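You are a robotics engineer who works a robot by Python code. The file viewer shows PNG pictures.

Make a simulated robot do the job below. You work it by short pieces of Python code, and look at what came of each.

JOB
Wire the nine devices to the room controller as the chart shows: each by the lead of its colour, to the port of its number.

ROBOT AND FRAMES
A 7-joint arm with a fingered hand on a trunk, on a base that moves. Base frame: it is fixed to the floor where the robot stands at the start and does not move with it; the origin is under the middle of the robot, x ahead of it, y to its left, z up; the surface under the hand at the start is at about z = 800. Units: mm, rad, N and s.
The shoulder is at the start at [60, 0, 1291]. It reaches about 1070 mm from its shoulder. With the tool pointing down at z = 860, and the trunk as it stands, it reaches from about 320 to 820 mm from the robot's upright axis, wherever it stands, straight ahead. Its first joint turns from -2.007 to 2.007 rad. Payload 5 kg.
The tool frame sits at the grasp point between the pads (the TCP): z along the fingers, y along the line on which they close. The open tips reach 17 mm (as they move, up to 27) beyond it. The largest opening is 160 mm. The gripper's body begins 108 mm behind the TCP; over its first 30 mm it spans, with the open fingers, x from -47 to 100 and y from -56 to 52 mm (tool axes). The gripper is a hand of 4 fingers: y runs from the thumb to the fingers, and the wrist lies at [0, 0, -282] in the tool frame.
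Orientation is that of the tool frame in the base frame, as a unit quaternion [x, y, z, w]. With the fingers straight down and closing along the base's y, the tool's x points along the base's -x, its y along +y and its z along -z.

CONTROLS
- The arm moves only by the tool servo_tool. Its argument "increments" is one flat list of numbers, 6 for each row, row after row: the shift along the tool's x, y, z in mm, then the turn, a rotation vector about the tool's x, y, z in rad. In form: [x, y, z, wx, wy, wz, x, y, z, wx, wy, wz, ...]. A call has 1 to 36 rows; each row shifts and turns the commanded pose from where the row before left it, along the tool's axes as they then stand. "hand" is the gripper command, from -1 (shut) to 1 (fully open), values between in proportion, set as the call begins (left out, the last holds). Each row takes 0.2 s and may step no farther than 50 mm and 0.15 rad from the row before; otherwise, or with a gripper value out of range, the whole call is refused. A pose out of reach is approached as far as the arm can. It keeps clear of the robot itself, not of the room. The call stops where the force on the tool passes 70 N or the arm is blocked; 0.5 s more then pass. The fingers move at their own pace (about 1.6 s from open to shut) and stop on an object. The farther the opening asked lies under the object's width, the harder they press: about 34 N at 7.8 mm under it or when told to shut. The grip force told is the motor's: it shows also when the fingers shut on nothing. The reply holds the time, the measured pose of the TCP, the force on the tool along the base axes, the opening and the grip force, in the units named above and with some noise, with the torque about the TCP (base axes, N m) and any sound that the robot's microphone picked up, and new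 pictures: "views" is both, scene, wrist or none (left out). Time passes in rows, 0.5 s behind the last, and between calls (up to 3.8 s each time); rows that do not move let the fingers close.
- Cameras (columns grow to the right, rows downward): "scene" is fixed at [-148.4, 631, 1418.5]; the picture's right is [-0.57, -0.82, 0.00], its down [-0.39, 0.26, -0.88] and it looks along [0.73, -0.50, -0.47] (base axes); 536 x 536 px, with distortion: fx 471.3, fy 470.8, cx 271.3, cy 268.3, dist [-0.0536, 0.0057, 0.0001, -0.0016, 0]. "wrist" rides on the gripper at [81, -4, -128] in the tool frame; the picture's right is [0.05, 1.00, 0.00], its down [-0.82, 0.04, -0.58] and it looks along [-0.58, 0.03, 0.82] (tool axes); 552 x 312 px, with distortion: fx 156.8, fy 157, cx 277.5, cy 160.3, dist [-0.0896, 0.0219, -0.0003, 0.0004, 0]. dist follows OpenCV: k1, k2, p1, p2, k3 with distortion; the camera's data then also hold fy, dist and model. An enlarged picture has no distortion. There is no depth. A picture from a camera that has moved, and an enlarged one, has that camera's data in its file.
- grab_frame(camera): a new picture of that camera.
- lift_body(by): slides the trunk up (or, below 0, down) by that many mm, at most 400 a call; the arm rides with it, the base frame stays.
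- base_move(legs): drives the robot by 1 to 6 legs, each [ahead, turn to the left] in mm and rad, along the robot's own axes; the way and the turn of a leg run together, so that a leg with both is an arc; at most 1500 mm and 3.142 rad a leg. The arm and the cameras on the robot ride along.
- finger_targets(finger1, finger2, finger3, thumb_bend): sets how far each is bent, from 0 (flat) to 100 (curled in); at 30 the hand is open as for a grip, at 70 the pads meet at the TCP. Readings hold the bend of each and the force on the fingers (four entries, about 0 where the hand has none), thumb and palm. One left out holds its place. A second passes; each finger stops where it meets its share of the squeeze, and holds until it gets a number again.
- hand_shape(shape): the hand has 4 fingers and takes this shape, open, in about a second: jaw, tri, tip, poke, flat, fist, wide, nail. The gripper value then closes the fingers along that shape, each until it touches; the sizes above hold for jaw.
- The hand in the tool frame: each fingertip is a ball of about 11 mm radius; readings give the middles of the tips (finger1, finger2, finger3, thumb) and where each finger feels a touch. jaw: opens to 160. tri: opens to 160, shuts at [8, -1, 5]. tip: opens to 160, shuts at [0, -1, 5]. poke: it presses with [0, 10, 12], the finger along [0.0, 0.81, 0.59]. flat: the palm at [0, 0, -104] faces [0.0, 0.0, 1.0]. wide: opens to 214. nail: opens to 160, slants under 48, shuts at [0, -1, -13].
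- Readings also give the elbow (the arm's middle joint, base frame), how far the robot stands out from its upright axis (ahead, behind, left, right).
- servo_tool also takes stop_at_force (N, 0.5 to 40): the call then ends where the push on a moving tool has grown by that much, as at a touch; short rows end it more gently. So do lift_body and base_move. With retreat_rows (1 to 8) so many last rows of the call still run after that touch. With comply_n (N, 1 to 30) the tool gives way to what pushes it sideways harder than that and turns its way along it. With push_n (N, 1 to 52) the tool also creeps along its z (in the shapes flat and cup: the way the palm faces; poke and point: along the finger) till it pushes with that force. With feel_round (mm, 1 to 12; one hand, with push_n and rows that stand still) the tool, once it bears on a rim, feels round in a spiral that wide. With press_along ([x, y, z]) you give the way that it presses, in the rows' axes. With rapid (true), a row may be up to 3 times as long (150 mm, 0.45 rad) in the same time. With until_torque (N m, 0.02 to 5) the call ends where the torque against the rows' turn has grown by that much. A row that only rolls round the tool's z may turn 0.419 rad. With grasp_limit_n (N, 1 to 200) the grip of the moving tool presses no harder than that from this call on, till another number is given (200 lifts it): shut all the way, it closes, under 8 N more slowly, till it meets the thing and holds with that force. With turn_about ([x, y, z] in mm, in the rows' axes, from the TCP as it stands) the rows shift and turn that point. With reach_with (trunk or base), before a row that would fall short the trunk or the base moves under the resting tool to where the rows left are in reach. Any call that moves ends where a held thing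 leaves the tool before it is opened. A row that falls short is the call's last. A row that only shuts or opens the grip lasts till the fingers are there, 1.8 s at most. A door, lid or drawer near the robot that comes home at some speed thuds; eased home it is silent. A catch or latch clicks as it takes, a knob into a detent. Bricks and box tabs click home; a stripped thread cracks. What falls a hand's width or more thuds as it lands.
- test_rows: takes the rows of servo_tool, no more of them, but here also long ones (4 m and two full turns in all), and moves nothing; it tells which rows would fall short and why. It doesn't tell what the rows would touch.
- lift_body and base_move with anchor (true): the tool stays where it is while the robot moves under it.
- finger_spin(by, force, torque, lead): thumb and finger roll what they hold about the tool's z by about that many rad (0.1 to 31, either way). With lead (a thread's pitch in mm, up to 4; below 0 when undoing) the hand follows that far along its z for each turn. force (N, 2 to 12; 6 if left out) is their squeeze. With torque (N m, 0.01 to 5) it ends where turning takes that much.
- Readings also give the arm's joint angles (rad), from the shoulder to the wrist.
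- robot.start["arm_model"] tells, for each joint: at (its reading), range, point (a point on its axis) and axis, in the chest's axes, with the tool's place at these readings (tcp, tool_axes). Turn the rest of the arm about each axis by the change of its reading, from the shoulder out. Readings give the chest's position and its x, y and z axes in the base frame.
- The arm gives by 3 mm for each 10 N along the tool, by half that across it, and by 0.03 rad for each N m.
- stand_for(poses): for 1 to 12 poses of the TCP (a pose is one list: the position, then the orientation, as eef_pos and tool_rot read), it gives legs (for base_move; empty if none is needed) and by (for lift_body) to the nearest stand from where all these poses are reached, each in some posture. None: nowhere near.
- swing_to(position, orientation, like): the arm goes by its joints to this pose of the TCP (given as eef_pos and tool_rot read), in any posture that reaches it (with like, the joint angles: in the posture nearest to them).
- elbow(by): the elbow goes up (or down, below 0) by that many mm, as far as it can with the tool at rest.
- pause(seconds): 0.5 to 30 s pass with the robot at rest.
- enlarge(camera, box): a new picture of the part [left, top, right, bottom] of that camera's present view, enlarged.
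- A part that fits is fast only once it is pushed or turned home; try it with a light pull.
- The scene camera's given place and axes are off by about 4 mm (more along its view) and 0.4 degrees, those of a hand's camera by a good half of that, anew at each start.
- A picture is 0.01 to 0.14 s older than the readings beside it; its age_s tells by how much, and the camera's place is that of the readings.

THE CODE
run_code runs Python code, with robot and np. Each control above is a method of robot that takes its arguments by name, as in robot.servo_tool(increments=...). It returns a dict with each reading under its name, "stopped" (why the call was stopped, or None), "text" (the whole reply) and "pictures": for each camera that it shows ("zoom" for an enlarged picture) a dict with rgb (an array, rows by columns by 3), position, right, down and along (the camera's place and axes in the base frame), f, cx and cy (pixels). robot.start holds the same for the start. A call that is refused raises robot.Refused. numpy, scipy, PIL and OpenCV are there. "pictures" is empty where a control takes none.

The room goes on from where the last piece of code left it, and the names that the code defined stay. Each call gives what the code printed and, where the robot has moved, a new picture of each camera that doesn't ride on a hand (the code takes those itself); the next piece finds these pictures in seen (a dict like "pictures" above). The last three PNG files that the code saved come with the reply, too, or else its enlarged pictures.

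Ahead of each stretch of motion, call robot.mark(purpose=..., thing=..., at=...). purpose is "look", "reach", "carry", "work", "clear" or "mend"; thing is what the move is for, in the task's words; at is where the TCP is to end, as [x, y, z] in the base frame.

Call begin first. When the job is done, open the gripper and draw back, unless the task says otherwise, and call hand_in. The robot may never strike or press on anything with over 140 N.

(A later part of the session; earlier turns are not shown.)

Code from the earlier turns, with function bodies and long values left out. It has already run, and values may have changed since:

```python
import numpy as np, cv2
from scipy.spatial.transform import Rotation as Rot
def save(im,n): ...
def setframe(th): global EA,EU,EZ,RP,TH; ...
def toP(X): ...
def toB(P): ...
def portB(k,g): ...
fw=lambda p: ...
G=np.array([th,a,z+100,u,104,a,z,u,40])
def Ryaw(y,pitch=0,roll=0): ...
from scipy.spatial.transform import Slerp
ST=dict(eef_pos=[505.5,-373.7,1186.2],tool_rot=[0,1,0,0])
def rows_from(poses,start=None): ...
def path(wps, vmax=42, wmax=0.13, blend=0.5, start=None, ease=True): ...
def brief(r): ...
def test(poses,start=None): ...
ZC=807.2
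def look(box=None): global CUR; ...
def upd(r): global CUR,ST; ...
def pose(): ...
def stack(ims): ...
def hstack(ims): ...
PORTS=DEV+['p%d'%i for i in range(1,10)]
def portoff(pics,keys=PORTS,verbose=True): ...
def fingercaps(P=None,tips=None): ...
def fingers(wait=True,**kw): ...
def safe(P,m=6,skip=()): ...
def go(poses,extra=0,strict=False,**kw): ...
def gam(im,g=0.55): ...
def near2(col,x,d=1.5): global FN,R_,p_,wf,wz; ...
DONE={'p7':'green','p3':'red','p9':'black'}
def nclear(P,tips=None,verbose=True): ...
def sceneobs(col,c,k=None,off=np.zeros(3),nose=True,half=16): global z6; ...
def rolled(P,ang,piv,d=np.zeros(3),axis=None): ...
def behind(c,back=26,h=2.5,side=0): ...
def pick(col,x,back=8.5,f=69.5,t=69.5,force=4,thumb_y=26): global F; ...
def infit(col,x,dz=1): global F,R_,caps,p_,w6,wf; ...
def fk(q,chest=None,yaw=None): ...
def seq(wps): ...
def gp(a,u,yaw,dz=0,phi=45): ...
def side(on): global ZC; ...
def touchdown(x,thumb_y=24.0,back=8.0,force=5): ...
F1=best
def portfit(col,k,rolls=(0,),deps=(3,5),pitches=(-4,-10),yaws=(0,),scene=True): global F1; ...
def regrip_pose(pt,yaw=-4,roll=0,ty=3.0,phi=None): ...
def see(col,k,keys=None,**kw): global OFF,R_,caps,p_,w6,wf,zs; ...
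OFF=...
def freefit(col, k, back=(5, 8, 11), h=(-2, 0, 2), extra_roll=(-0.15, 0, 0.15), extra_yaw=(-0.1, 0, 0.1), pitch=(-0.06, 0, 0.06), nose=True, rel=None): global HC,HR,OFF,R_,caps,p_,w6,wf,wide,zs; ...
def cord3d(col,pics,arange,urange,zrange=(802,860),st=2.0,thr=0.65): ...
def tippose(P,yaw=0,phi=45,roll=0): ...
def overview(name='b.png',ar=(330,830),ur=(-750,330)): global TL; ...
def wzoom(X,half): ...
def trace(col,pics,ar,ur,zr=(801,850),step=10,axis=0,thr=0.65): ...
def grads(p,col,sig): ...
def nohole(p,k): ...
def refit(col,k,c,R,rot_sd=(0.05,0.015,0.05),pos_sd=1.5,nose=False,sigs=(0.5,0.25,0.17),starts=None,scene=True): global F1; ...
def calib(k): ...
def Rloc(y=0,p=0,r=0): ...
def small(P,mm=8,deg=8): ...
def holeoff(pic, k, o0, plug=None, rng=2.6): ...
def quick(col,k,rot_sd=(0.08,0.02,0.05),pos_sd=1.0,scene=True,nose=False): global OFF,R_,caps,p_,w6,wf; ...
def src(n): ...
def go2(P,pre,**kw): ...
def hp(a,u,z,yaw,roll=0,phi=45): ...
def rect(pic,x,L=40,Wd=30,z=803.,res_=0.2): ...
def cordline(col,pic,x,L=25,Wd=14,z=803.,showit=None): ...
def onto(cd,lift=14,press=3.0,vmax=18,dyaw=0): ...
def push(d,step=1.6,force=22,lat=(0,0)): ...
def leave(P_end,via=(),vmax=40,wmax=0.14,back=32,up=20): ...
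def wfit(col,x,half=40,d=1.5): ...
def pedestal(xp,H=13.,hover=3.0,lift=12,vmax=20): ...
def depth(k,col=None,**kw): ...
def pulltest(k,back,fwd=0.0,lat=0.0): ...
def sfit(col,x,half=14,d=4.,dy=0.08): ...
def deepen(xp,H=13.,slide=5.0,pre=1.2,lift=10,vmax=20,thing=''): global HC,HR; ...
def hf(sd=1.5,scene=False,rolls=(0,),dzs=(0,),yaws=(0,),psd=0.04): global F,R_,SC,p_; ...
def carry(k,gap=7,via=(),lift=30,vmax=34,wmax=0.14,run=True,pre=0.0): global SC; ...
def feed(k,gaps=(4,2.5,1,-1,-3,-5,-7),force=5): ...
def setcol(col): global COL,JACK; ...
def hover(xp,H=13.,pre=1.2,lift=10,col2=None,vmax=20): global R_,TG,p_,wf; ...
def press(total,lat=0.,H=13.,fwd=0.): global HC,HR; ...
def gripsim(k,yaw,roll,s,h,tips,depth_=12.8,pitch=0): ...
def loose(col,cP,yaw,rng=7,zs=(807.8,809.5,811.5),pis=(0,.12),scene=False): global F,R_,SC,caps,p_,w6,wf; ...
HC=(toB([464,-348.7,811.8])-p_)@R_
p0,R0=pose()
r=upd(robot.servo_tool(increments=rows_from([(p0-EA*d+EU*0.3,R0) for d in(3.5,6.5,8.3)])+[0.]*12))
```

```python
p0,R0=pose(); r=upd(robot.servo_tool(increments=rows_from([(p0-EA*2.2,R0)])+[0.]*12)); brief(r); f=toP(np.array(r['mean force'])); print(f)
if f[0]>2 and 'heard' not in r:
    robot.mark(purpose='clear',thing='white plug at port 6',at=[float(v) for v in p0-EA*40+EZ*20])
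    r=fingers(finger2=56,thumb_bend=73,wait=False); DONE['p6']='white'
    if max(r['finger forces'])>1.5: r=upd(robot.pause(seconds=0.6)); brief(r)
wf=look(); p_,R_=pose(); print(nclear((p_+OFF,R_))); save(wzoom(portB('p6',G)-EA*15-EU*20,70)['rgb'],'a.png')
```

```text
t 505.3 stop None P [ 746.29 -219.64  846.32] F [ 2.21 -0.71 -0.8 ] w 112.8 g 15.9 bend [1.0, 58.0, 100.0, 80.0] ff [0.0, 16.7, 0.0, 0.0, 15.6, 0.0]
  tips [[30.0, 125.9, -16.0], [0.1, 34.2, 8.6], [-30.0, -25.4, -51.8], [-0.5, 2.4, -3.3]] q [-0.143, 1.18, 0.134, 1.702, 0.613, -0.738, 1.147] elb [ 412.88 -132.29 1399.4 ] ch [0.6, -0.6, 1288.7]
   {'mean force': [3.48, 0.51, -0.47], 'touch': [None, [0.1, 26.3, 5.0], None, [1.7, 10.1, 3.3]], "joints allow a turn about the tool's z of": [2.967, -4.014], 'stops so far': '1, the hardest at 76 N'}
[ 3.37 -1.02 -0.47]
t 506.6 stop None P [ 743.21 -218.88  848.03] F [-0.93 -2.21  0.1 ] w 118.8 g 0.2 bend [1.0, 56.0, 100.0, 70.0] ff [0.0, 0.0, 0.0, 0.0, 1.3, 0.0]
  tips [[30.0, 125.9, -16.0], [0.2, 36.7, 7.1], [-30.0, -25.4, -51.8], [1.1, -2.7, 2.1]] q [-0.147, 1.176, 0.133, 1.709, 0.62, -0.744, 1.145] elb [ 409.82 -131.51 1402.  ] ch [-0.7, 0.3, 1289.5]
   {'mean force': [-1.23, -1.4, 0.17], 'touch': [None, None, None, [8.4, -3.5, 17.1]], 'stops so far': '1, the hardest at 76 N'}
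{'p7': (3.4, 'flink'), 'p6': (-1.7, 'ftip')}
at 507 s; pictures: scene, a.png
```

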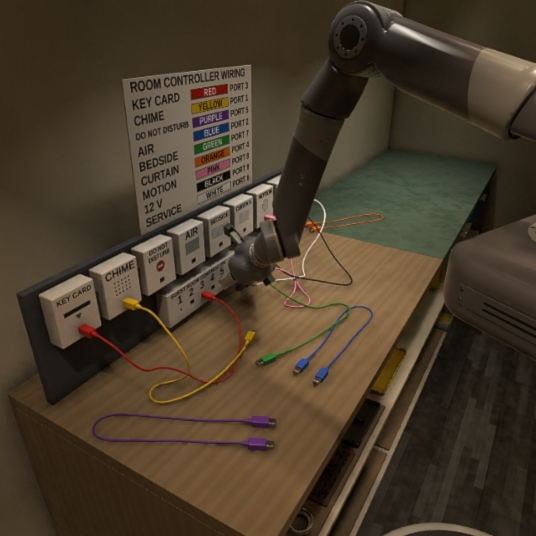

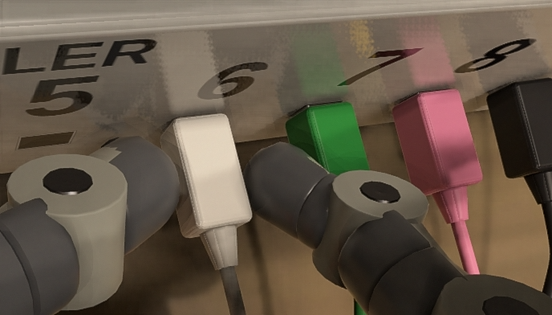

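```python
p0,R0=pose(); r=go([(p0-EA*3+EZ*1.5-EU*0.5,R0),(p0-EA*11+EZ*9-EU*0.8,R0),(p0-EA*25+EZ*22,R0),(p0-EA*38+EZ*32,R0)])
wf=look(); p_,R_=pose(); SC=robot.grab_frame(camera='scene')['pictures']['scene']
ims=[gam(wzoom(portB(k,G)-EA*5-OFF,16)['rgb'],0.7) for k in('p6','p7','p8','p9')]
save(stack([hstack(ims[:2]),hstack(ims[2:])]) if False else np.vstack([np.hstack(ims[:2]),np.hstack(ims[2:])]),'a.png')
```

```text
t 507.9 stop None P [ 706.77 -220.4   879.05] F [0.89 0.02 0.1 ] w 135.3 g 0.1 bend [1.0, 56.0, 100.0, 70.0] ff [0.1, 0.1, 0.1, 0.0, 0.0, 0.0]
  tips [[30.0, 125.9, -16.0], [0.1, 37.6, 5.9], [-30.0, -25.4, -51.8], [0.0, -19.3, 9.1]] q [-0.108, 1.072, 0.152, 1.874, 0.595, -0.806, 1.194] elb [ 394.46 -140.42 1439.7 ] ch [-0.6, 0.3, 1289.5]
   {"joints allow a turn about the tool's z of": [2.967, -4.363], 'stops so far': '1, the hardest at 76 N'}
at 508 s; pictures: scene, a.png
```

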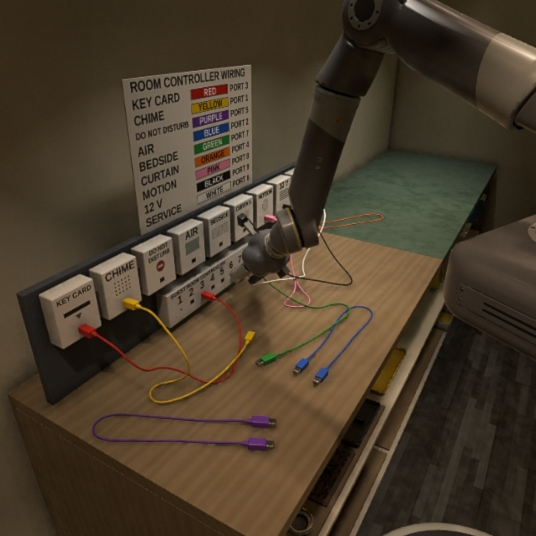

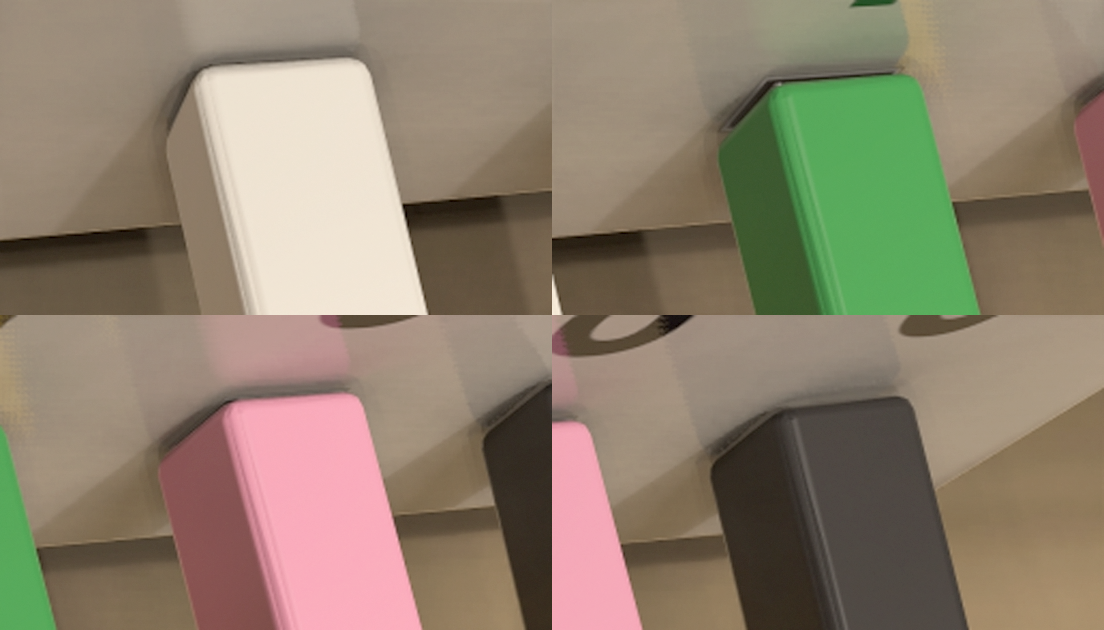

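```python
o,n=portoff([fw(wzoom(portB('p4',G),110))],keys=['p1','p2','p4','p5']); OFF=o if n else OFF
caps=fingercaps((p_+OFF,R_))
for k,col in(('p6','white'),('p7','green'),('p8','pink')):
    setcol(col); w6=wzoom(portB(k,G)-EA*16-OFF,30); zs=sceneobs(col,portB(k,G)-EA*22,k,OFF,False); portfit(col,k,deps=(11,12,12.8),pitches=(0,-3),scene=False)
    if k=='p7': FG=F1; save(F1['ims'][0],'b.png')
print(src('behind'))
```

```text
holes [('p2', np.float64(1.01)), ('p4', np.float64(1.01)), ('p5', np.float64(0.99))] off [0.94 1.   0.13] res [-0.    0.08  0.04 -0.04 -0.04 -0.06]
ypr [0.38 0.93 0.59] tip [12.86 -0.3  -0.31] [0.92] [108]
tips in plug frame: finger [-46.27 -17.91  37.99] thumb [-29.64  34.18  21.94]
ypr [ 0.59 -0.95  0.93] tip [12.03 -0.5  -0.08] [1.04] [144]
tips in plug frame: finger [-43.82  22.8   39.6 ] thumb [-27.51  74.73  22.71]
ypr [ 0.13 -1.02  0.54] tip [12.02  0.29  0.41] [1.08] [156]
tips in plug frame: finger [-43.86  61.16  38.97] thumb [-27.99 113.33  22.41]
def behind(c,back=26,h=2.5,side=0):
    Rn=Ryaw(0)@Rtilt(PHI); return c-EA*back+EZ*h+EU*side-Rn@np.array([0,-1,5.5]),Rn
at 508 s; pictures: b.png, a.png
```

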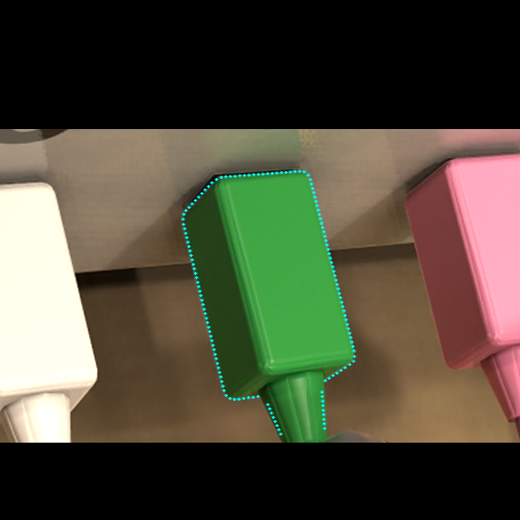

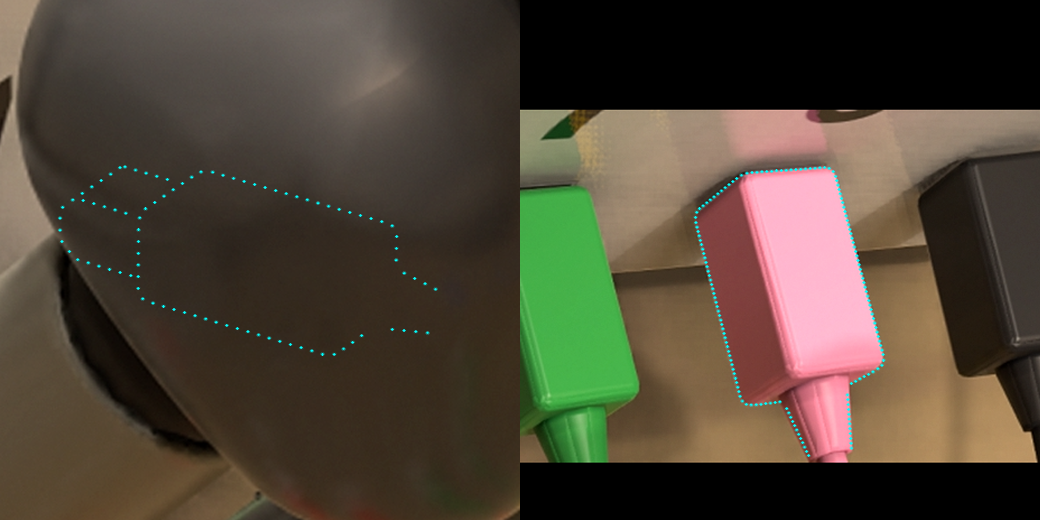

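```python
setcol('green'); cg=FG['c']-OFF
robot.mark(purpose='mend',thing='green plug in port 7',at=[float(v) for v in behind(cg)[0]])
r=fingers(finger2=66.5,thumb_bend=66,wait=False)
B=behind(cg,back=27,h=3.0); B1=(B[0]-EA*10+EZ*22,B[1]); P=safe(path([B1,(B[0]-EA*2+EZ*7,B[1])],vmax=16,wmax=0.1))
print([nclear((p+OFF,R)) for p,R in P+[B]])
r=go(P); wf=look(); p_,R_=pose(); o,n=portoff([fw(wzoom(portB('p4',G),120))],keys=['p1','p2','p4','p5']); OFF=o if n else OFF
caps=fingercaps((p_+OFF,R_)); w6=wzoom(portB('p7',G)-EA*24-OFF,50); zs=sceneobs('green',portB('p7',G)-EA*22,'p7',OFF,False); portfit('green','p7',deps=(11,12,12.8),pitches=(0,-3),scene=False)
```

```text
t 509.0 stop None P [ 706.44 -220.13  879.07] F [-0.16 -0.81  0.1 ] w 136.0 g 0.1 bend [1.0, 66.0, 100.0, 66.0] ff [0.0, 0.0, 0.0, 0.0, 0.0, 0.0]
  tips [[30.0, 125.9, -16.0], [0.3, 18.5, 5.6], [-30.0, -25.4, -51.8], [-0.4, -21.1, 4.0]] q [-0.11, 1.072, 0.15, 1.874, 0.597, -0.808, 1.194] elb [ 394.46 -140.42 1439.7 ] ch [-0.8, 0.3, 1289.5]
   {'mean force': [0.07, 0.21, 0.12], 'stops so far': '1, the hardest at 76 N'}
{'ctrl': (27.0, 'f1tip', 6), 'dev': (34.6, 'f1tip', 5)}
[{}, {}, {'p6': (12.0, 'ttipB')}, {'p6': (14.0, 'ttipB')}, {}, {'p7': (8.9, 'ttipB'), 'p8': (10.4, 'ftipB'), 'p6': (10.1, 'ttipB')}, {'p7': (6.4, 'ttipB'), 'p8': (8.0, 'ftipB'), 'p6': (7.6, 'ttipB')}, {'p7': (3.6, 'ttipB'), 'p8': (3.8, 'flinkB'), 'p6': (3.6, 'tlinkB')}]
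t 510.7 stop None P [ 713.34 -280.05  858.95] F [ 0.52  0.64 -0.8 ] w 136.1 g 0.0 bend [1.0, 66.0, 100.0, 66.0] ff [0.0, 0.1, 0.1, 0.0, 0.0, 0.0]
  tips [[30.0, 125.9, -16.0], [0.3, 18.5, 5.6], [-30.0, -25.4, -51.8], [-0.4, -21.1, 4.0]] q [0.417, 1.199, 0.443, 1.703, -0.321, -0.384, 1.286] elb [ 305.78 -300.6  1397.8 ] ch [-0.6, -0.2, 1289.5]
   {"joints allow a turn about the tool's z of": [3.665, -5.76], 'stops so far': '1, the hardest at 76 N'}
holes [('p1', np.float64(1.11)), ('p2', np.float64(1.0)), ('p4', np.float64(1.03)), ('p5', np.float64(1.03))] off [0.89 0.32 0.6 ] res [-0.05 -0.49  0.1  -0.03 -0.    0.17 -0.04  0.27]
ypr [ 1.08 -2.95  0.32] tip [12.76 -0.21  0.64] [0.97] [139]
tips in plug frame: finger [-29.26 -19.19  12.55] thumb [-30.2   20.43  13.1 ]
at 511 s; pictures: scene, a.png
```

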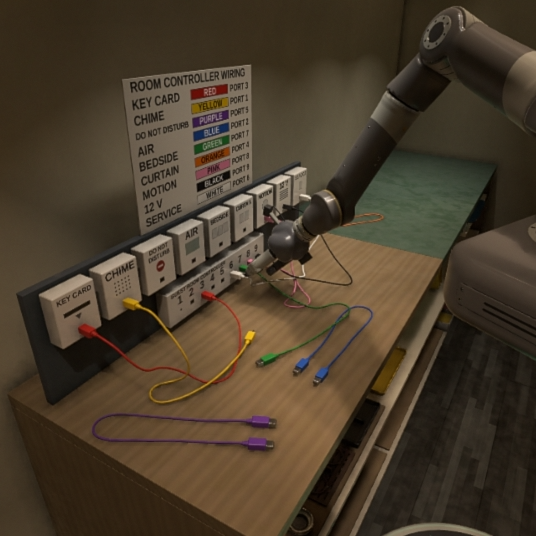

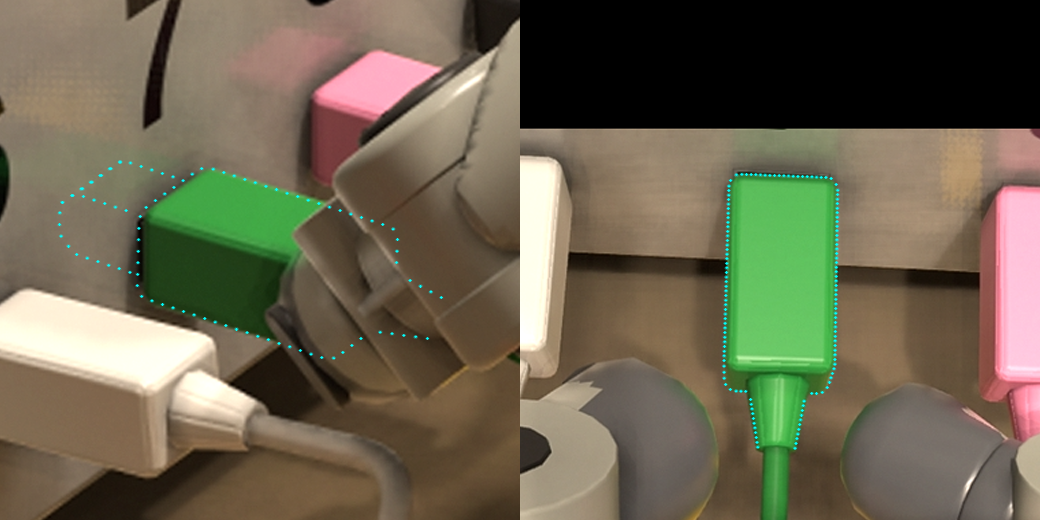

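```python
p0,R0=pose(); r=go([(p0+EA*1.5-EZ*5,R0),(p0+EA*2.8-EZ*9.8-EU*0.3,R0)])
r=fingers(finger2=72,thumb_bend=71.5,wait=False)
def look_in(col,k,**kw):
    global wf,p_,R_,caps,w6,zs,OFF,SC
    SC=robot.grab_frame(camera='scene')['pictures']['scene']; wf=look(); p_,R_=pose()
    keys=[q for q in PORTS if q not in DONE and q!=k and np.linalg.norm(portB(q,G)-portB(k,G))<200]
    if keys:
        o,n=portoff([fw(wzoom((portB(k,G)+portB(min(keys,key=lambda q:np.linalg.norm(portB(q,G)-portB(k,G))),G))/2,135))],keys=keys); OFF=o if n else OFF
    caps=fingercaps((p_+OFF,R_)); w6=wzoom(portB(k,G)-EA*22-OFF,50); zs=sceneobs(col,portB(k,G)-EA*22,k,OFF,False); kw.setdefault('deps',(11,12,12.8)); kw.setdefault('pitches',(0,-3)); kw.setdefault('scene',False); portfit(col,k,**kw)
look_in('green','p7')
```

```text
t 511.6 stop None P [ 715.89 -280.66  850.11] F [-0.45 -0.01  0.2 ] w 136.1 g 0.1 bend [1.0, 66.0, 100.0, 66.0] ff [0.0, 0.1, 0.1, 0.0, 0.0, 0.0]
  tips [[30.0, 125.9, -16.0], [0.3, 18.5, 5.6], [-30.0, -25.4, -51.8], [-0.4, -21.1, 4.0]] q [0.414, 1.225, 0.443, 1.679, -0.325, -0.386, 1.283] elb [ 313.07 -300.61 1382.3 ] ch [-0.9, 0.1, 1289.5]
   {"joints allow a turn about the tool's z of": [3.665, -5.585], 'stops so far': '1, the hardest at 76 N'}
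t 512.7 stop None P [ 715.56 -280.7   850.41] F [-0.76 -0.2  -0.6 ] w 128.2 g 9.3 bend [1.0, 70.0, 100.0, 74.0] ff [0.1, 10.7, 0.1, 0.1, 8.5, 0.0]
  tips [[30.0, 125.9, -16.0], [0.7, 10.1, 4.4], [-30.0, -25.4, -51.8], [-0.1, -13.9, 5.9]] q [0.412, 1.225, 0.442, 1.681, -0.321, -0.387, 1.283] elb [ 311.55 -298.68 1389.3 ] ch [-0.9, 0.1, 1289.5]
   {'mean force': [-0.49, 0.04, 0.23], 'touch': [None, [2.8, 4.2, 10.9], None, [-0.6, -2.8, 8.2]], 'stops so far': '1, the hardest at 76 N'}
holes [('p4', np.float64(1.04)), ('p5', np.float64(1.04))] off [ 0.35  0.81 -0.57] res [ 0.01 -0.03 -0.02  0.04]
ypr [1.49 0.14 0.44] tip [12.15 -0.3  -0.2 ] [1.01] [110]
tips in plug frame: finger [-28.08 -10.56   1.72] thumb [-26.93  13.41  -0.04]
at 513 s; pictures: scene, a.png
```

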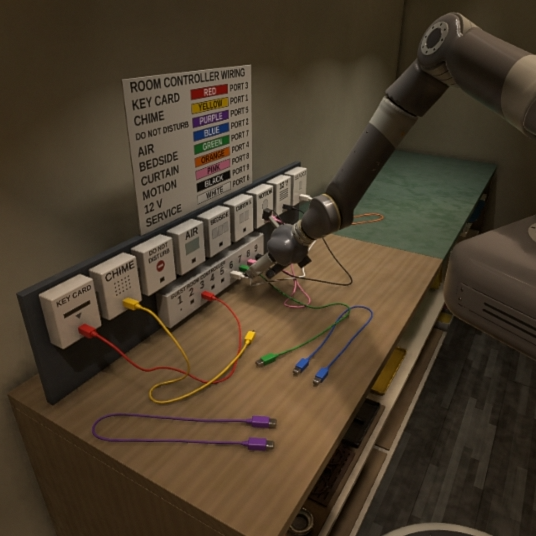

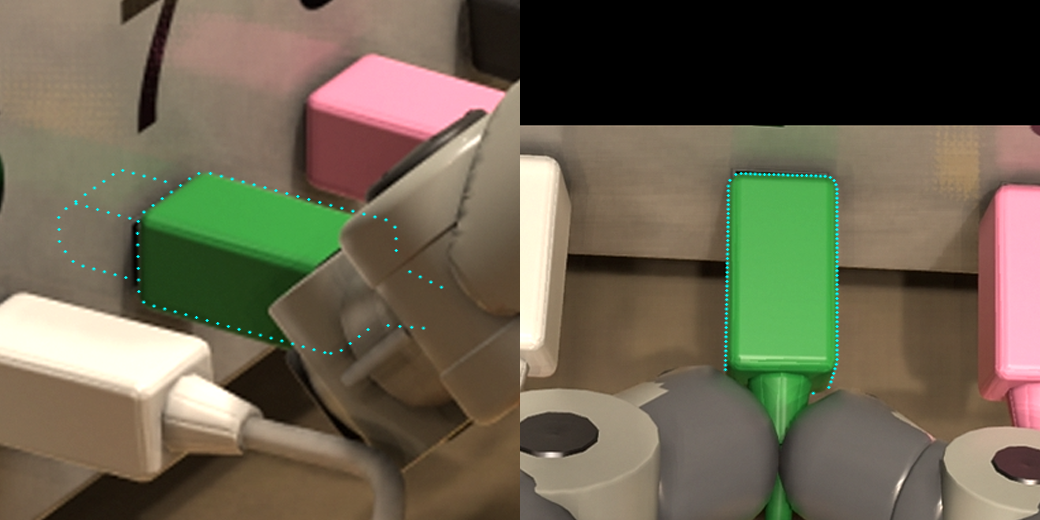

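```python
p0,R0=pose(); r=upd(robot.servo_tool(increments=rows_from([(p0+EA*d+EU*0.04*d,R0) for d in(2,4,6,8,10)]),stop_at_force=14)); brief(r); look_in('green','p7')
```

```text
t 514.1 stop None P [ 718.89 -281.91  848.97] F [-12.93  -1.65  -0.2 ] w 131.7 g 8.1 bend [1.0, 71.0, 100.0, 68.0] ff [0.0, 9.7, 0.1, 0.0, 7.0, 0.0]
  tips [[30.0, 125.9, -16.0], [-0.4, 8.5, 4.4], [-30.0, -25.4, -51.8], [-0.2, -16.4, 3.4]] q [0.403, 1.229, 0.44, 1.663, -0.319, -0.367, 1.281] elb [ 316.58 -297.84 1384.9 ] ch [-1.2, -1.1, 1290.2]
   {'touch': [None, [3.8, 2.3, 11.4], None, [0.1, -5.9, 7.0]], "joints allow a turn about the tool's z of": [3.665, -5.585], 'stops so far': '1, the hardest at 76 N'}
holes [('p4', np.float64(1.01)), ('p5', np.float64(1.02))] off [0.51 1.16 0.54] res [ 0.   -0.05 -0.01  0.05]
ypr [-1.12 -2.94 -1.98] tip [12.96 -0.55  0.68] [1.05] [83]
tips in plug frame: finger [-25.63 -12.17   2.08] thumb [-26.57  12.66   3.88]
at 514 s; pictures: scene, a.png
```

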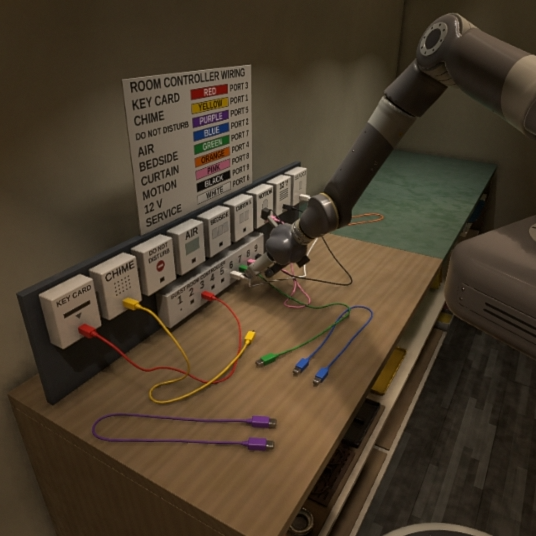

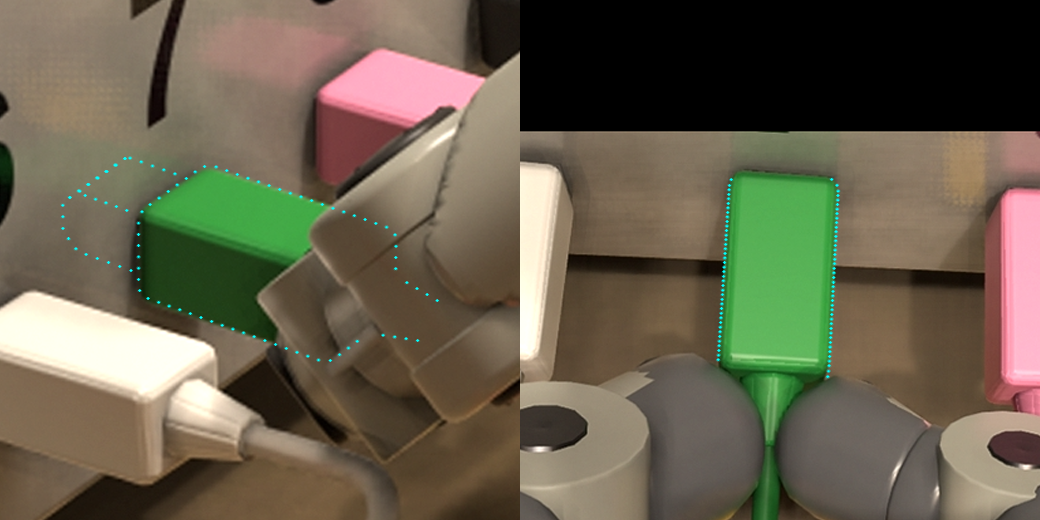

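```python
p0,R0=pose(); robot.mark(purpose='clear',thing='green plug in port 7',at=[float(v) for v in p0-EA*40+EZ*35])
r=upd(robot.servo_tool(increments=rows_from([(p0-EA*3.5-EU*0.5,R0),(p0-EA*6.5-EU*0.8,R0)]))); brief(r)
r=fingers(finger2=66,thumb_bend=65.5,wait=False)
SC=robot.grab_frame(camera='scene')['pictures']['scene']; setcol('purple')
xp1,im1=sfit('purple',[450,124,-2.67],half=22); xp2,im2=sfit('purple',[428,169,-2.62],half=22); save(hstack([im1,im2]),'a.png')
print((toB([*xp2[:2],0])-toB([*xp1[:2],0]))@Ryaw(xp1[2])); overview()
```

```text
t 514.8 stop None P [ 717.81 -281.67  850.02] F [-3.79 -2.42  0.5 ] w 131.7 g 6.2 bend [1.0, 71.0, 100.0, 68.0] ff [0.0, 8.1, 0.1, 0.0, 5.2, 0.1]
  tips [[30.0, 125.9, -16.0], [-0.4, 8.5, 4.4], [-30.0, -25.4, -51.8], [-0.2, -16.4, 3.4]] q [0.408, 1.227, 0.442, 1.67, -0.319, -0.379, 1.279] elb [ 312.19 -299.42 1385.5 ] ch [-1.1, 0.5, 1288.8]
   {'touch': [None, [2.9, 1.7, 12.1], None, [0.1, -6.6, 6.8]], "joints allow a turn about the tool's z of": [3.665, -5.585], 'stops so far': '1, the hardest at 76 N'}
t 515.8 stop None P [ 719.63 -278.61  849.21] F [-0.23  0.44 -0.3 ] w 134.8 g 0.0 bend [1.0, 66.0, 100.0, 67.0] ff [0.0, 0.0, 0.1, 0.0, 0.0, 0.0]
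  tips [[30.0, 125.9, -16.0], [0.1, 18.1, 6.4], [-30.0, -25.4, -51.8], [0.8, -19.9, 5.7]] q [0.408, 1.229, 0.445, 1.667, -0.321, -0.377, 1.279] elb [ 313.4  -297.56 1384.4 ] ch [-0.8, 0.8, 1288.8]
   {'mean force': [-0.32, -1.45, 0.02], 'stops so far': '1, the hardest at 76 N'}
purple [450.13 127.42  -2.7 ] -154.5 [216] [0.92]
purple [429.05 172.25  -2.68] -153.7 [220] [0.92]
[ -0.3  -49.54   0.  ]
at 516 s; pictures: scene, a.png, b.png
```

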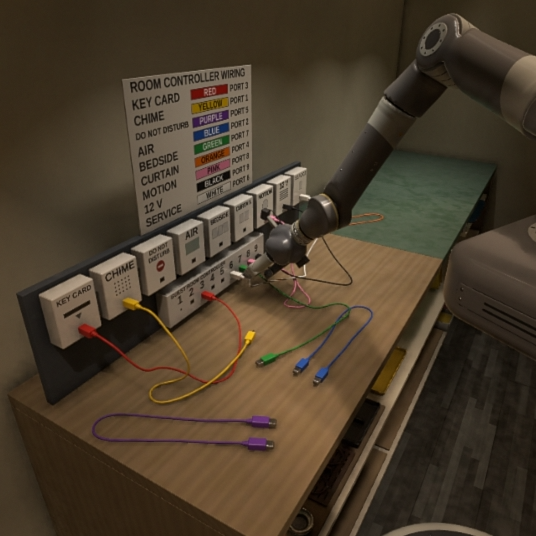

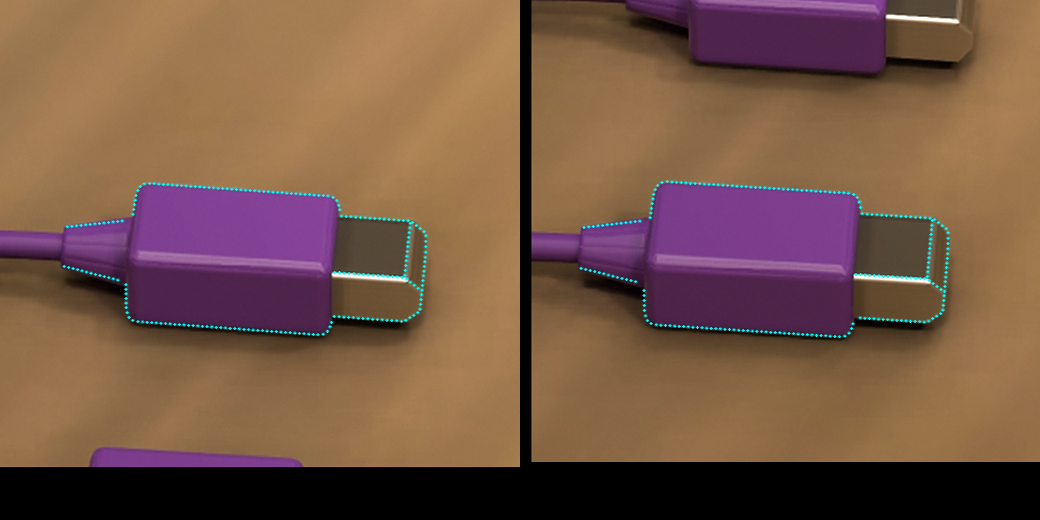

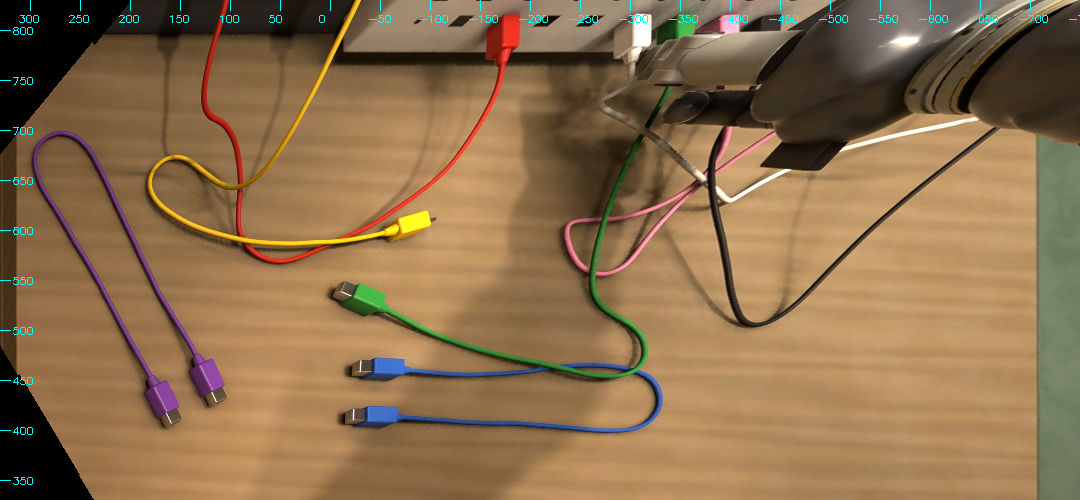

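```python
setcol('blue'); xb1,im3=sfit('blue',[459,-48,1.55],half=18); xb2,im4=sfit('blue',[412,-42,1.55],half=18); save(hstack([im3,im4]),'b.png')
x=xb2.copy(); E=gp(*x,dz=18); E0=gp(*x,dz=65); p0,R0=pose(); Rm=Slerp([0,1],Rot.from_matrix([R0,E[1]]))
P=[(p0-EA*4+EZ*6,R0)]+path([(p0-EA*12+EZ*20+EU*4,R0),(p0-EA*50+EZ*35+EU*70,R0),(toB([520,-110,910]),Rm(0.55).as_matrix()),E0,E],start=(p0-EA*4+EZ*6,R0),vmax=36,wmax=0.145)
safe(P); print([nclear((p+OFF,R)) for p,R in P[:5]]); t=test(P)['text']
```

```text
blue [458.69 -46.77   1.52] 87.0 [170] [1.01]
blue [411.27 -39.76   1.54] 88.3 [171] [0.95]
{'table': (17.4, 'thtip', 17), 'ctrl': (24.5, 'f1tip', 0), 'dev': (35.2, 'f1tip', 0)}
[{'p7': (4.5, 'ftipB'), 'p8': (6.9, 'flinkB'), 'p6': (4.0, 'tlinkB')}, {'p7': (10.5, 'ftipB'), 'p6': (10.3, 'ttipB')}, {}, {}, {}]
18 every row is in reach
fingertips at the last pose, as now bent (base frame): [[507.0, 189.0, 869.0], [411.0, 141.0, 833.0], [395.0, 66.0, 853.0], [376.0, 125.0, 833.0]]
at 516 s; pictures: scene, b.png
```

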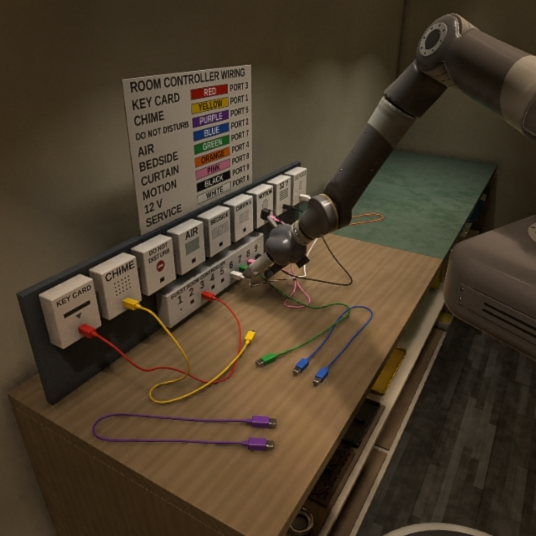

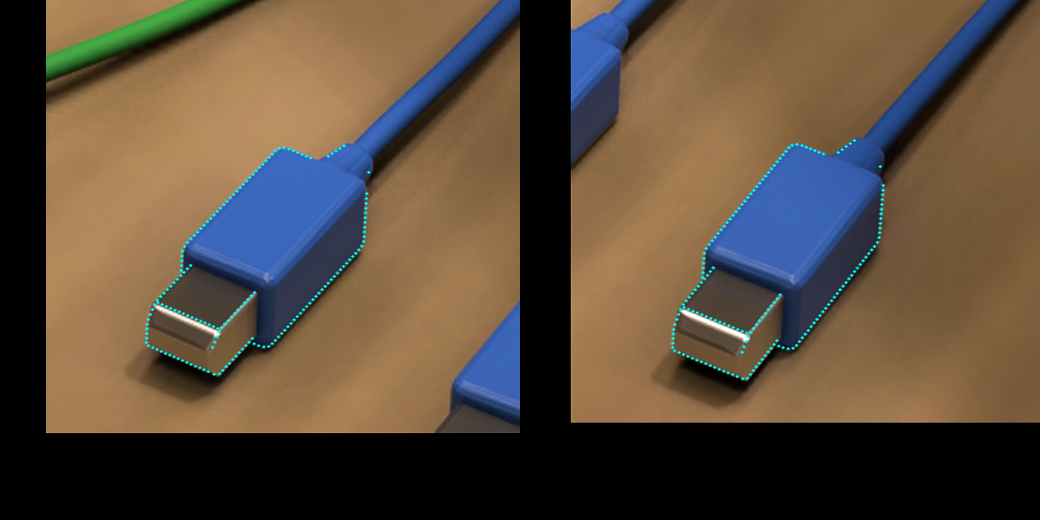

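```python
import inspect
overview()
SC=robot.grab_frame(camera='scene')['pictures']['scene']; save(SC['rgb'],'a.png')
```

```text
at 516 s; pictures: b.png, a.png
```

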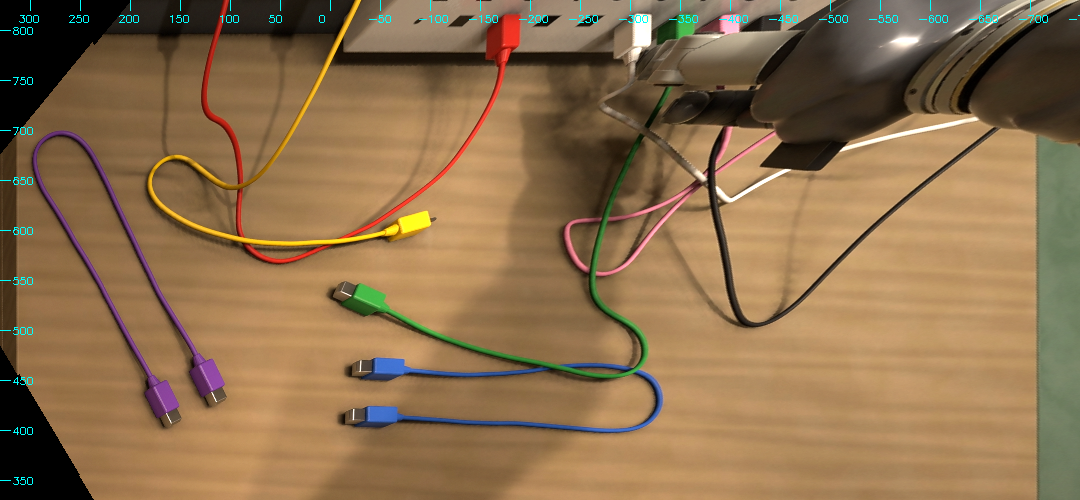

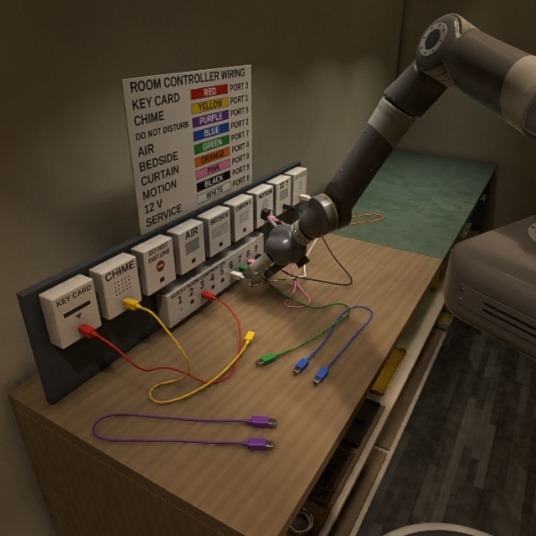

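```python
print(toP(E[0]),COL)
robot.mark(purpose='reach',thing='blue plug',at=[float(v) for v in E[0]])
go(P); fingers(finger2=64,thumb_bend=63.5,wait=False); x=near2('blue',x,d=2.5)
```

```text
[411.91 -51.82 835.84] blue
t 520.0 stop None P [413.12 -51.69 837.05] F [-0.18 -0.14 -0.2 ] w 134.1 g 0.1 bend [1.0, 66.0, 100.0, 68.0] ff [0.0, 0.0, 0.1, 0.1, 0.0, 0.0]
  tips [[30.0, 125.9, -16.0], [0.1, 18.1, 6.4], [-30.0, -25.4, -51.8], [0.4, -19.0, 4.6]] q [1.082, 1.663, 0.981, 1.997, -1.262, 0.944, -0.202] elb [ 101.61 -406.52 1234.1 ] ch [-0.3, -1.8, 1289.7]
   {"joints allow a turn about the tool's z of": [5.76, -2.793], 'stops so far': '1, the hardest at 76 N'}
t 520.9 stop None P [413.19 -51.88 836.89] F [-1.37  1.09  0.3 ] w 141.5 g 0.0 bend [1.0, 64.0, 100.0, 63.0] ff [0.1, 0.0, 0.0, 0.0, 0.0, 0.0]
  tips [[30.0, 125.9, -16.0], [1.1, 22.6, 5.6], [-30.0, -25.4, -51.8], [0.3, -25.8, 4.6]] q [1.082, 1.662, 0.981, 1.998, -1.264, 0.942, -0.199] elb [ 101.61 -406.52 1234.1 ] ch [-0.3, -1.8, 1289.4]
   {'mean force': [0.02, 0.07, 0.14], 'stops so far': '1, the hardest at 76 N'}
blue [411.85 -39.32   1.54] 807.7652242807545 [193] [0.96] tips in plug frame: finger [ -7.82 -24.28  25.87] thumb [-9.03 24.12 26.13]
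at 521 s; pictures: scene, a.png
```

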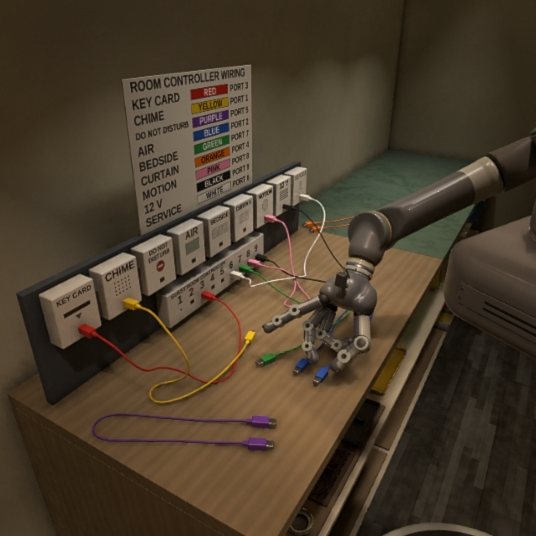

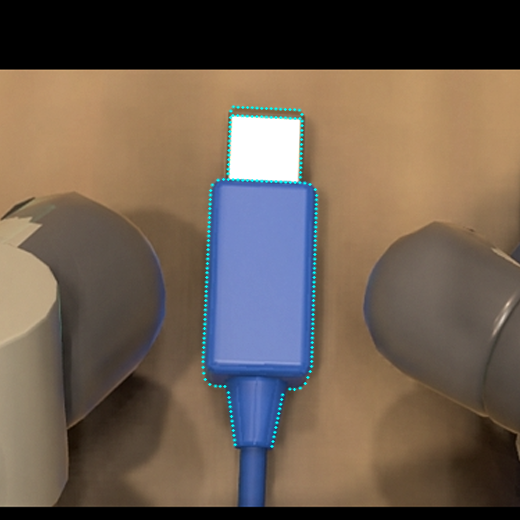

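```python
r=touchdown(x,thumb_y=26.5,back=8.5,force=4)
p_,R_=pose(); print('tip heights',[(p_+R_@ST['fingertips'][i])[2] for i in (1,3)])
assert r['stopped']
fingers(finger2=69.5,thumb_bend=69.5,wait=False); F=infit('blue',x)
```

```text
t 523.0 stop stopped in row 7: the force on the tool changed by as much as was asked; the commanded pose now lies on the row's line, as far along as the tool got P [410.81 -51.37 817.75] F [ 0.78 -0.92  3.1 ] w 141.7 g 1.5 bend [1.0, 64.0, 100.0, 63.0] ff [0.0, 0.0, 0.0, 0.1, 2.3, 0.1]
  tips [[30.0, 125.9, -16.0], [1.1, 22.1, 5.4], [-30.0, -25.4, -51.8], [0.6, -27.4, 4.3]] q [1.08, 1.689, 0.951, 1.97, -1.262, 0.929, -0.23] elb [ 102.46 -404.93 1220.6 ] ch [-0.3, -1.9, 1289.4]
   {'touch': [None, None, None, [-8.1, -30.3, 19.0]], "joints allow a turn about the tool's z of": [5.236, -2.793], 'stops so far': '1, the hardest at 76 N', 'stopped in row 7': "the force on the tool changed by as much as was asked; the commanded pose now lies on the row's line, as far along as the tool got"}
tip heights [np.float64(814.780010594804), np.float64(815.0784212861287)]
t 524.2 stop None P [411.67 -50.85 819.7 ] F [-0.13 -0.05  4.9 ] w 132.8 g 12.1 bend [1.0, 67.0, 100.0, 69.0] ff [0.0, 9.9, 0.0, 0.1, 14.4, 0.0]
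  tips [[30.0, 125.9, -16.0], [0.3, 16.6, 8.8], [-30.0, -25.4, -51.8], [-0.3, -17.2, 5.3]] q [1.08, 1.689, 0.953, 1.969, -1.26, 0.93, -0.232] elb [ 102.46 -404.93 1220.6 ] ch [-0.6, -1.9, 1289.5]
   {'mean force': [-0.78, -0.55, 3.95], 'touch': [None, [0.1, 9.8, 8.6], None, [-2.1, -11.3, 10.9]], 'stops so far': '1, the hardest at 76 N'}
plug [411.69 -37.37 808.53] ypr [89.86  1.08  2.47] [144] [0.96]
tips in plug frame: finger [ -7.55 -16.56   5.78] thumb [-9.6  17.36  6.28]
at 524 s; pictures: scene, a.png
```

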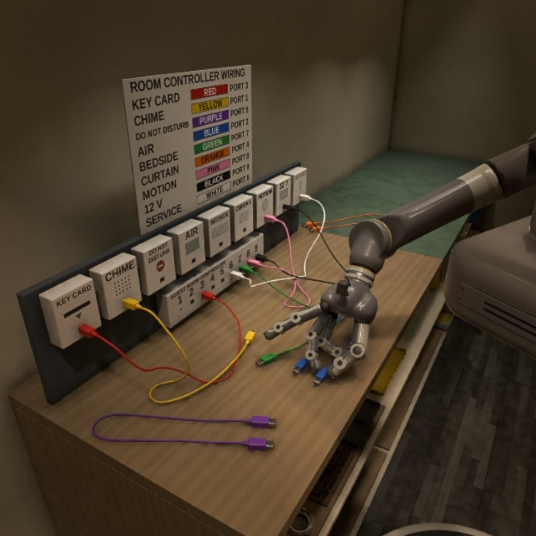

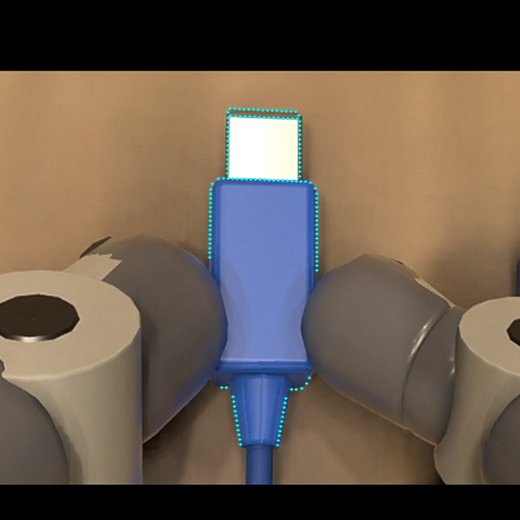

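```python
xp=xb1+np.array([0.6,0.45,0]); hover(xp,col2='blue')
```

```text
{'table': (8.8, 'thtip', 0)}
t 526.2 stop None P [457.88 -51.73 833.69] F [-0.17 -0.36  0.7 ] w 133.2 g 9.9 bend [1.0, 67.0, 100.0, 69.0] ff [0.0, 9.6, 0.1, 0.1, 9.6, 0.0]
  tips [[30.0, 125.9, -16.0], [0.3, 16.6, 8.8], [-30.0, -25.4, -51.8], [-0.2, -18.2, 5.5]] q [1.016, 1.689, 1.021, 1.909, -1.236, 0.937, -0.164] elb [ 130.24 -401.1  1219.9 ] ch [0.3, 1.1, 1288.4]
   {'touch': [None, [0.7, 7.9, 7.9], None, [-0.9, -7.9, 7.8]], "joints allow a turn about the tool's z of": [5.236, -2.793], 'stops so far': '1, the hardest at 76 N'}
err [-0.61  1.22  1.83] h 6.030441990030188
at 526 s; pictures: scene, a.png
```

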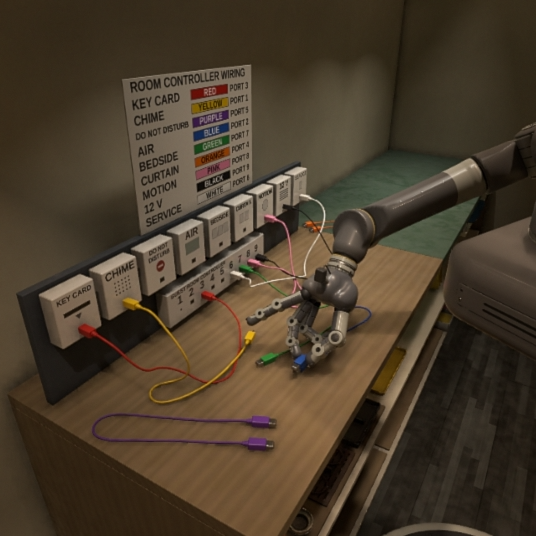

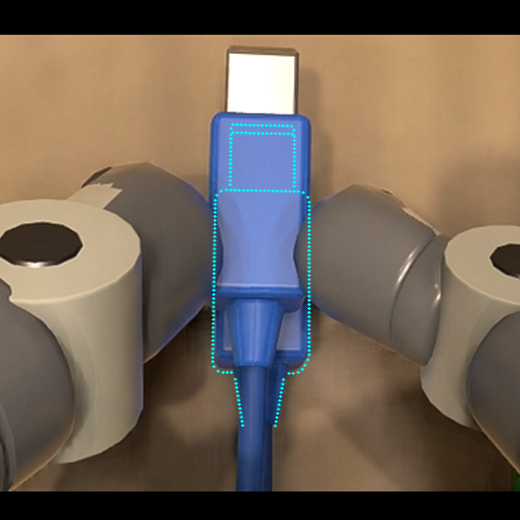

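```python
press(1.83+5.2,lat=-0.8); hf()
```

```text
t 527.3 stop None P [459.01 -52.91 832.88] F [-0.31 -0.19 12.1 ] w 133.3 g 11.1 bend [1.0, 67.0, 100.0, 69.0] ff [0.0, 11.6, 0.1, 0.0, 11.3, 0.1]
  tips [[30.0, 125.9, -16.0], [0.3, 16.6, 8.8], [-30.0, -25.4, -51.8], [-0.2, -18.2, 5.5]] q [1.011, 1.696, 1.019, 1.897, -1.23, 0.939, -0.176] elb [ 128.5  -401.27 1217.3 ] ch [-0.4, -0.6, 1288.8]
   {'touch': [None, [0.3, 8.0, 7.1], None, [0.1, -8.4, 5.6]], "joints allow a turn about the tool's z of": [5.061, -2.793], 'stops so far': '1, the hardest at 76 N'}
pads [ -7.45 -16.79   5.92] [-9.22 18.07  7.83]
plug [459.56 -38.78 821.54] ypr [86.01  3.08  0.94] off [0. 0. 0.] [144] [0.82]
tips in plug frame: finger [ -8.13 -17.03   5.23] thumb [-10.55  17.83   6.45]
rel to hand [0.61 3.33 1.03]
at 527 s; pictures: scene, a.png
```

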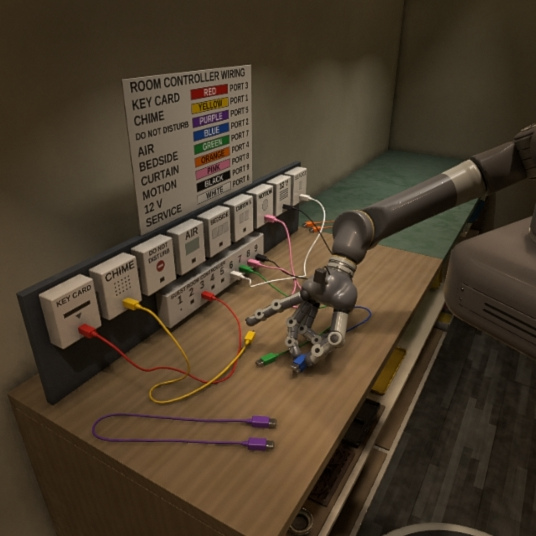

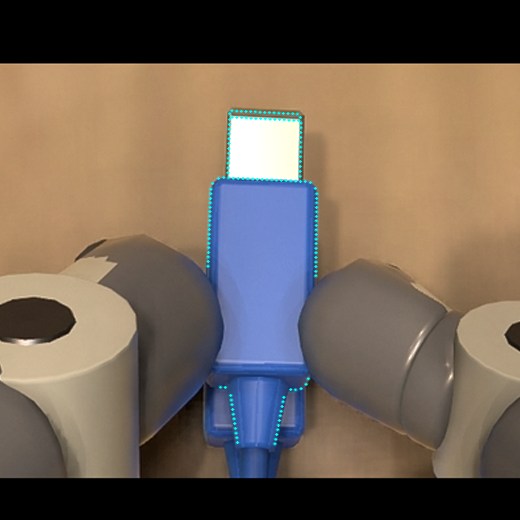

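```python
fingers(finger2=66.5,thumb_bend=67.5,wait=False)
p_,R_=pose(); c=p_+R_@HC; c[2]=ZC+13.2; HC=(c-p_)@R_; hf()
```

```text
t 528.3 stop None P [459.42 -51.83 827.61] F [ 0.82 -0.83 -0.2 ] w 136.3 g 0.0 bend [1.0, 66.0, 100.0, 67.0] ff [0.0, 0.1, 0.0, 0.0, 0.1, 0.0]
  tips [[30.0, 125.9, -16.0], [-0.4, 19.0, 7.0], [-30.0, -25.4, -51.8], [0.2, -21.5, 4.6]] q [1.007, 1.7, 1.014, 1.895, -1.234, 0.932, -0.173] elb [ 130.03 -399.67 1216.6 ] ch [-0.6, -0.5, 1289.0]
   {'mean force': [-0.09, -0.15, 3.29], 'stops so far': '1, the hardest at 76 N'}
plug [460.76 -39.2  821.21] ypr [84.83  3.75  1.06] off [0. 0. 0.] [187] [0.71]
tips in plug frame: finger [ -7.86 -18.73   1.  ] thumb [-9.77 21.78  2.23]
rel to hand [-0.72  3.72  1.09]
at 528 s; pictures: scene, a.png
```

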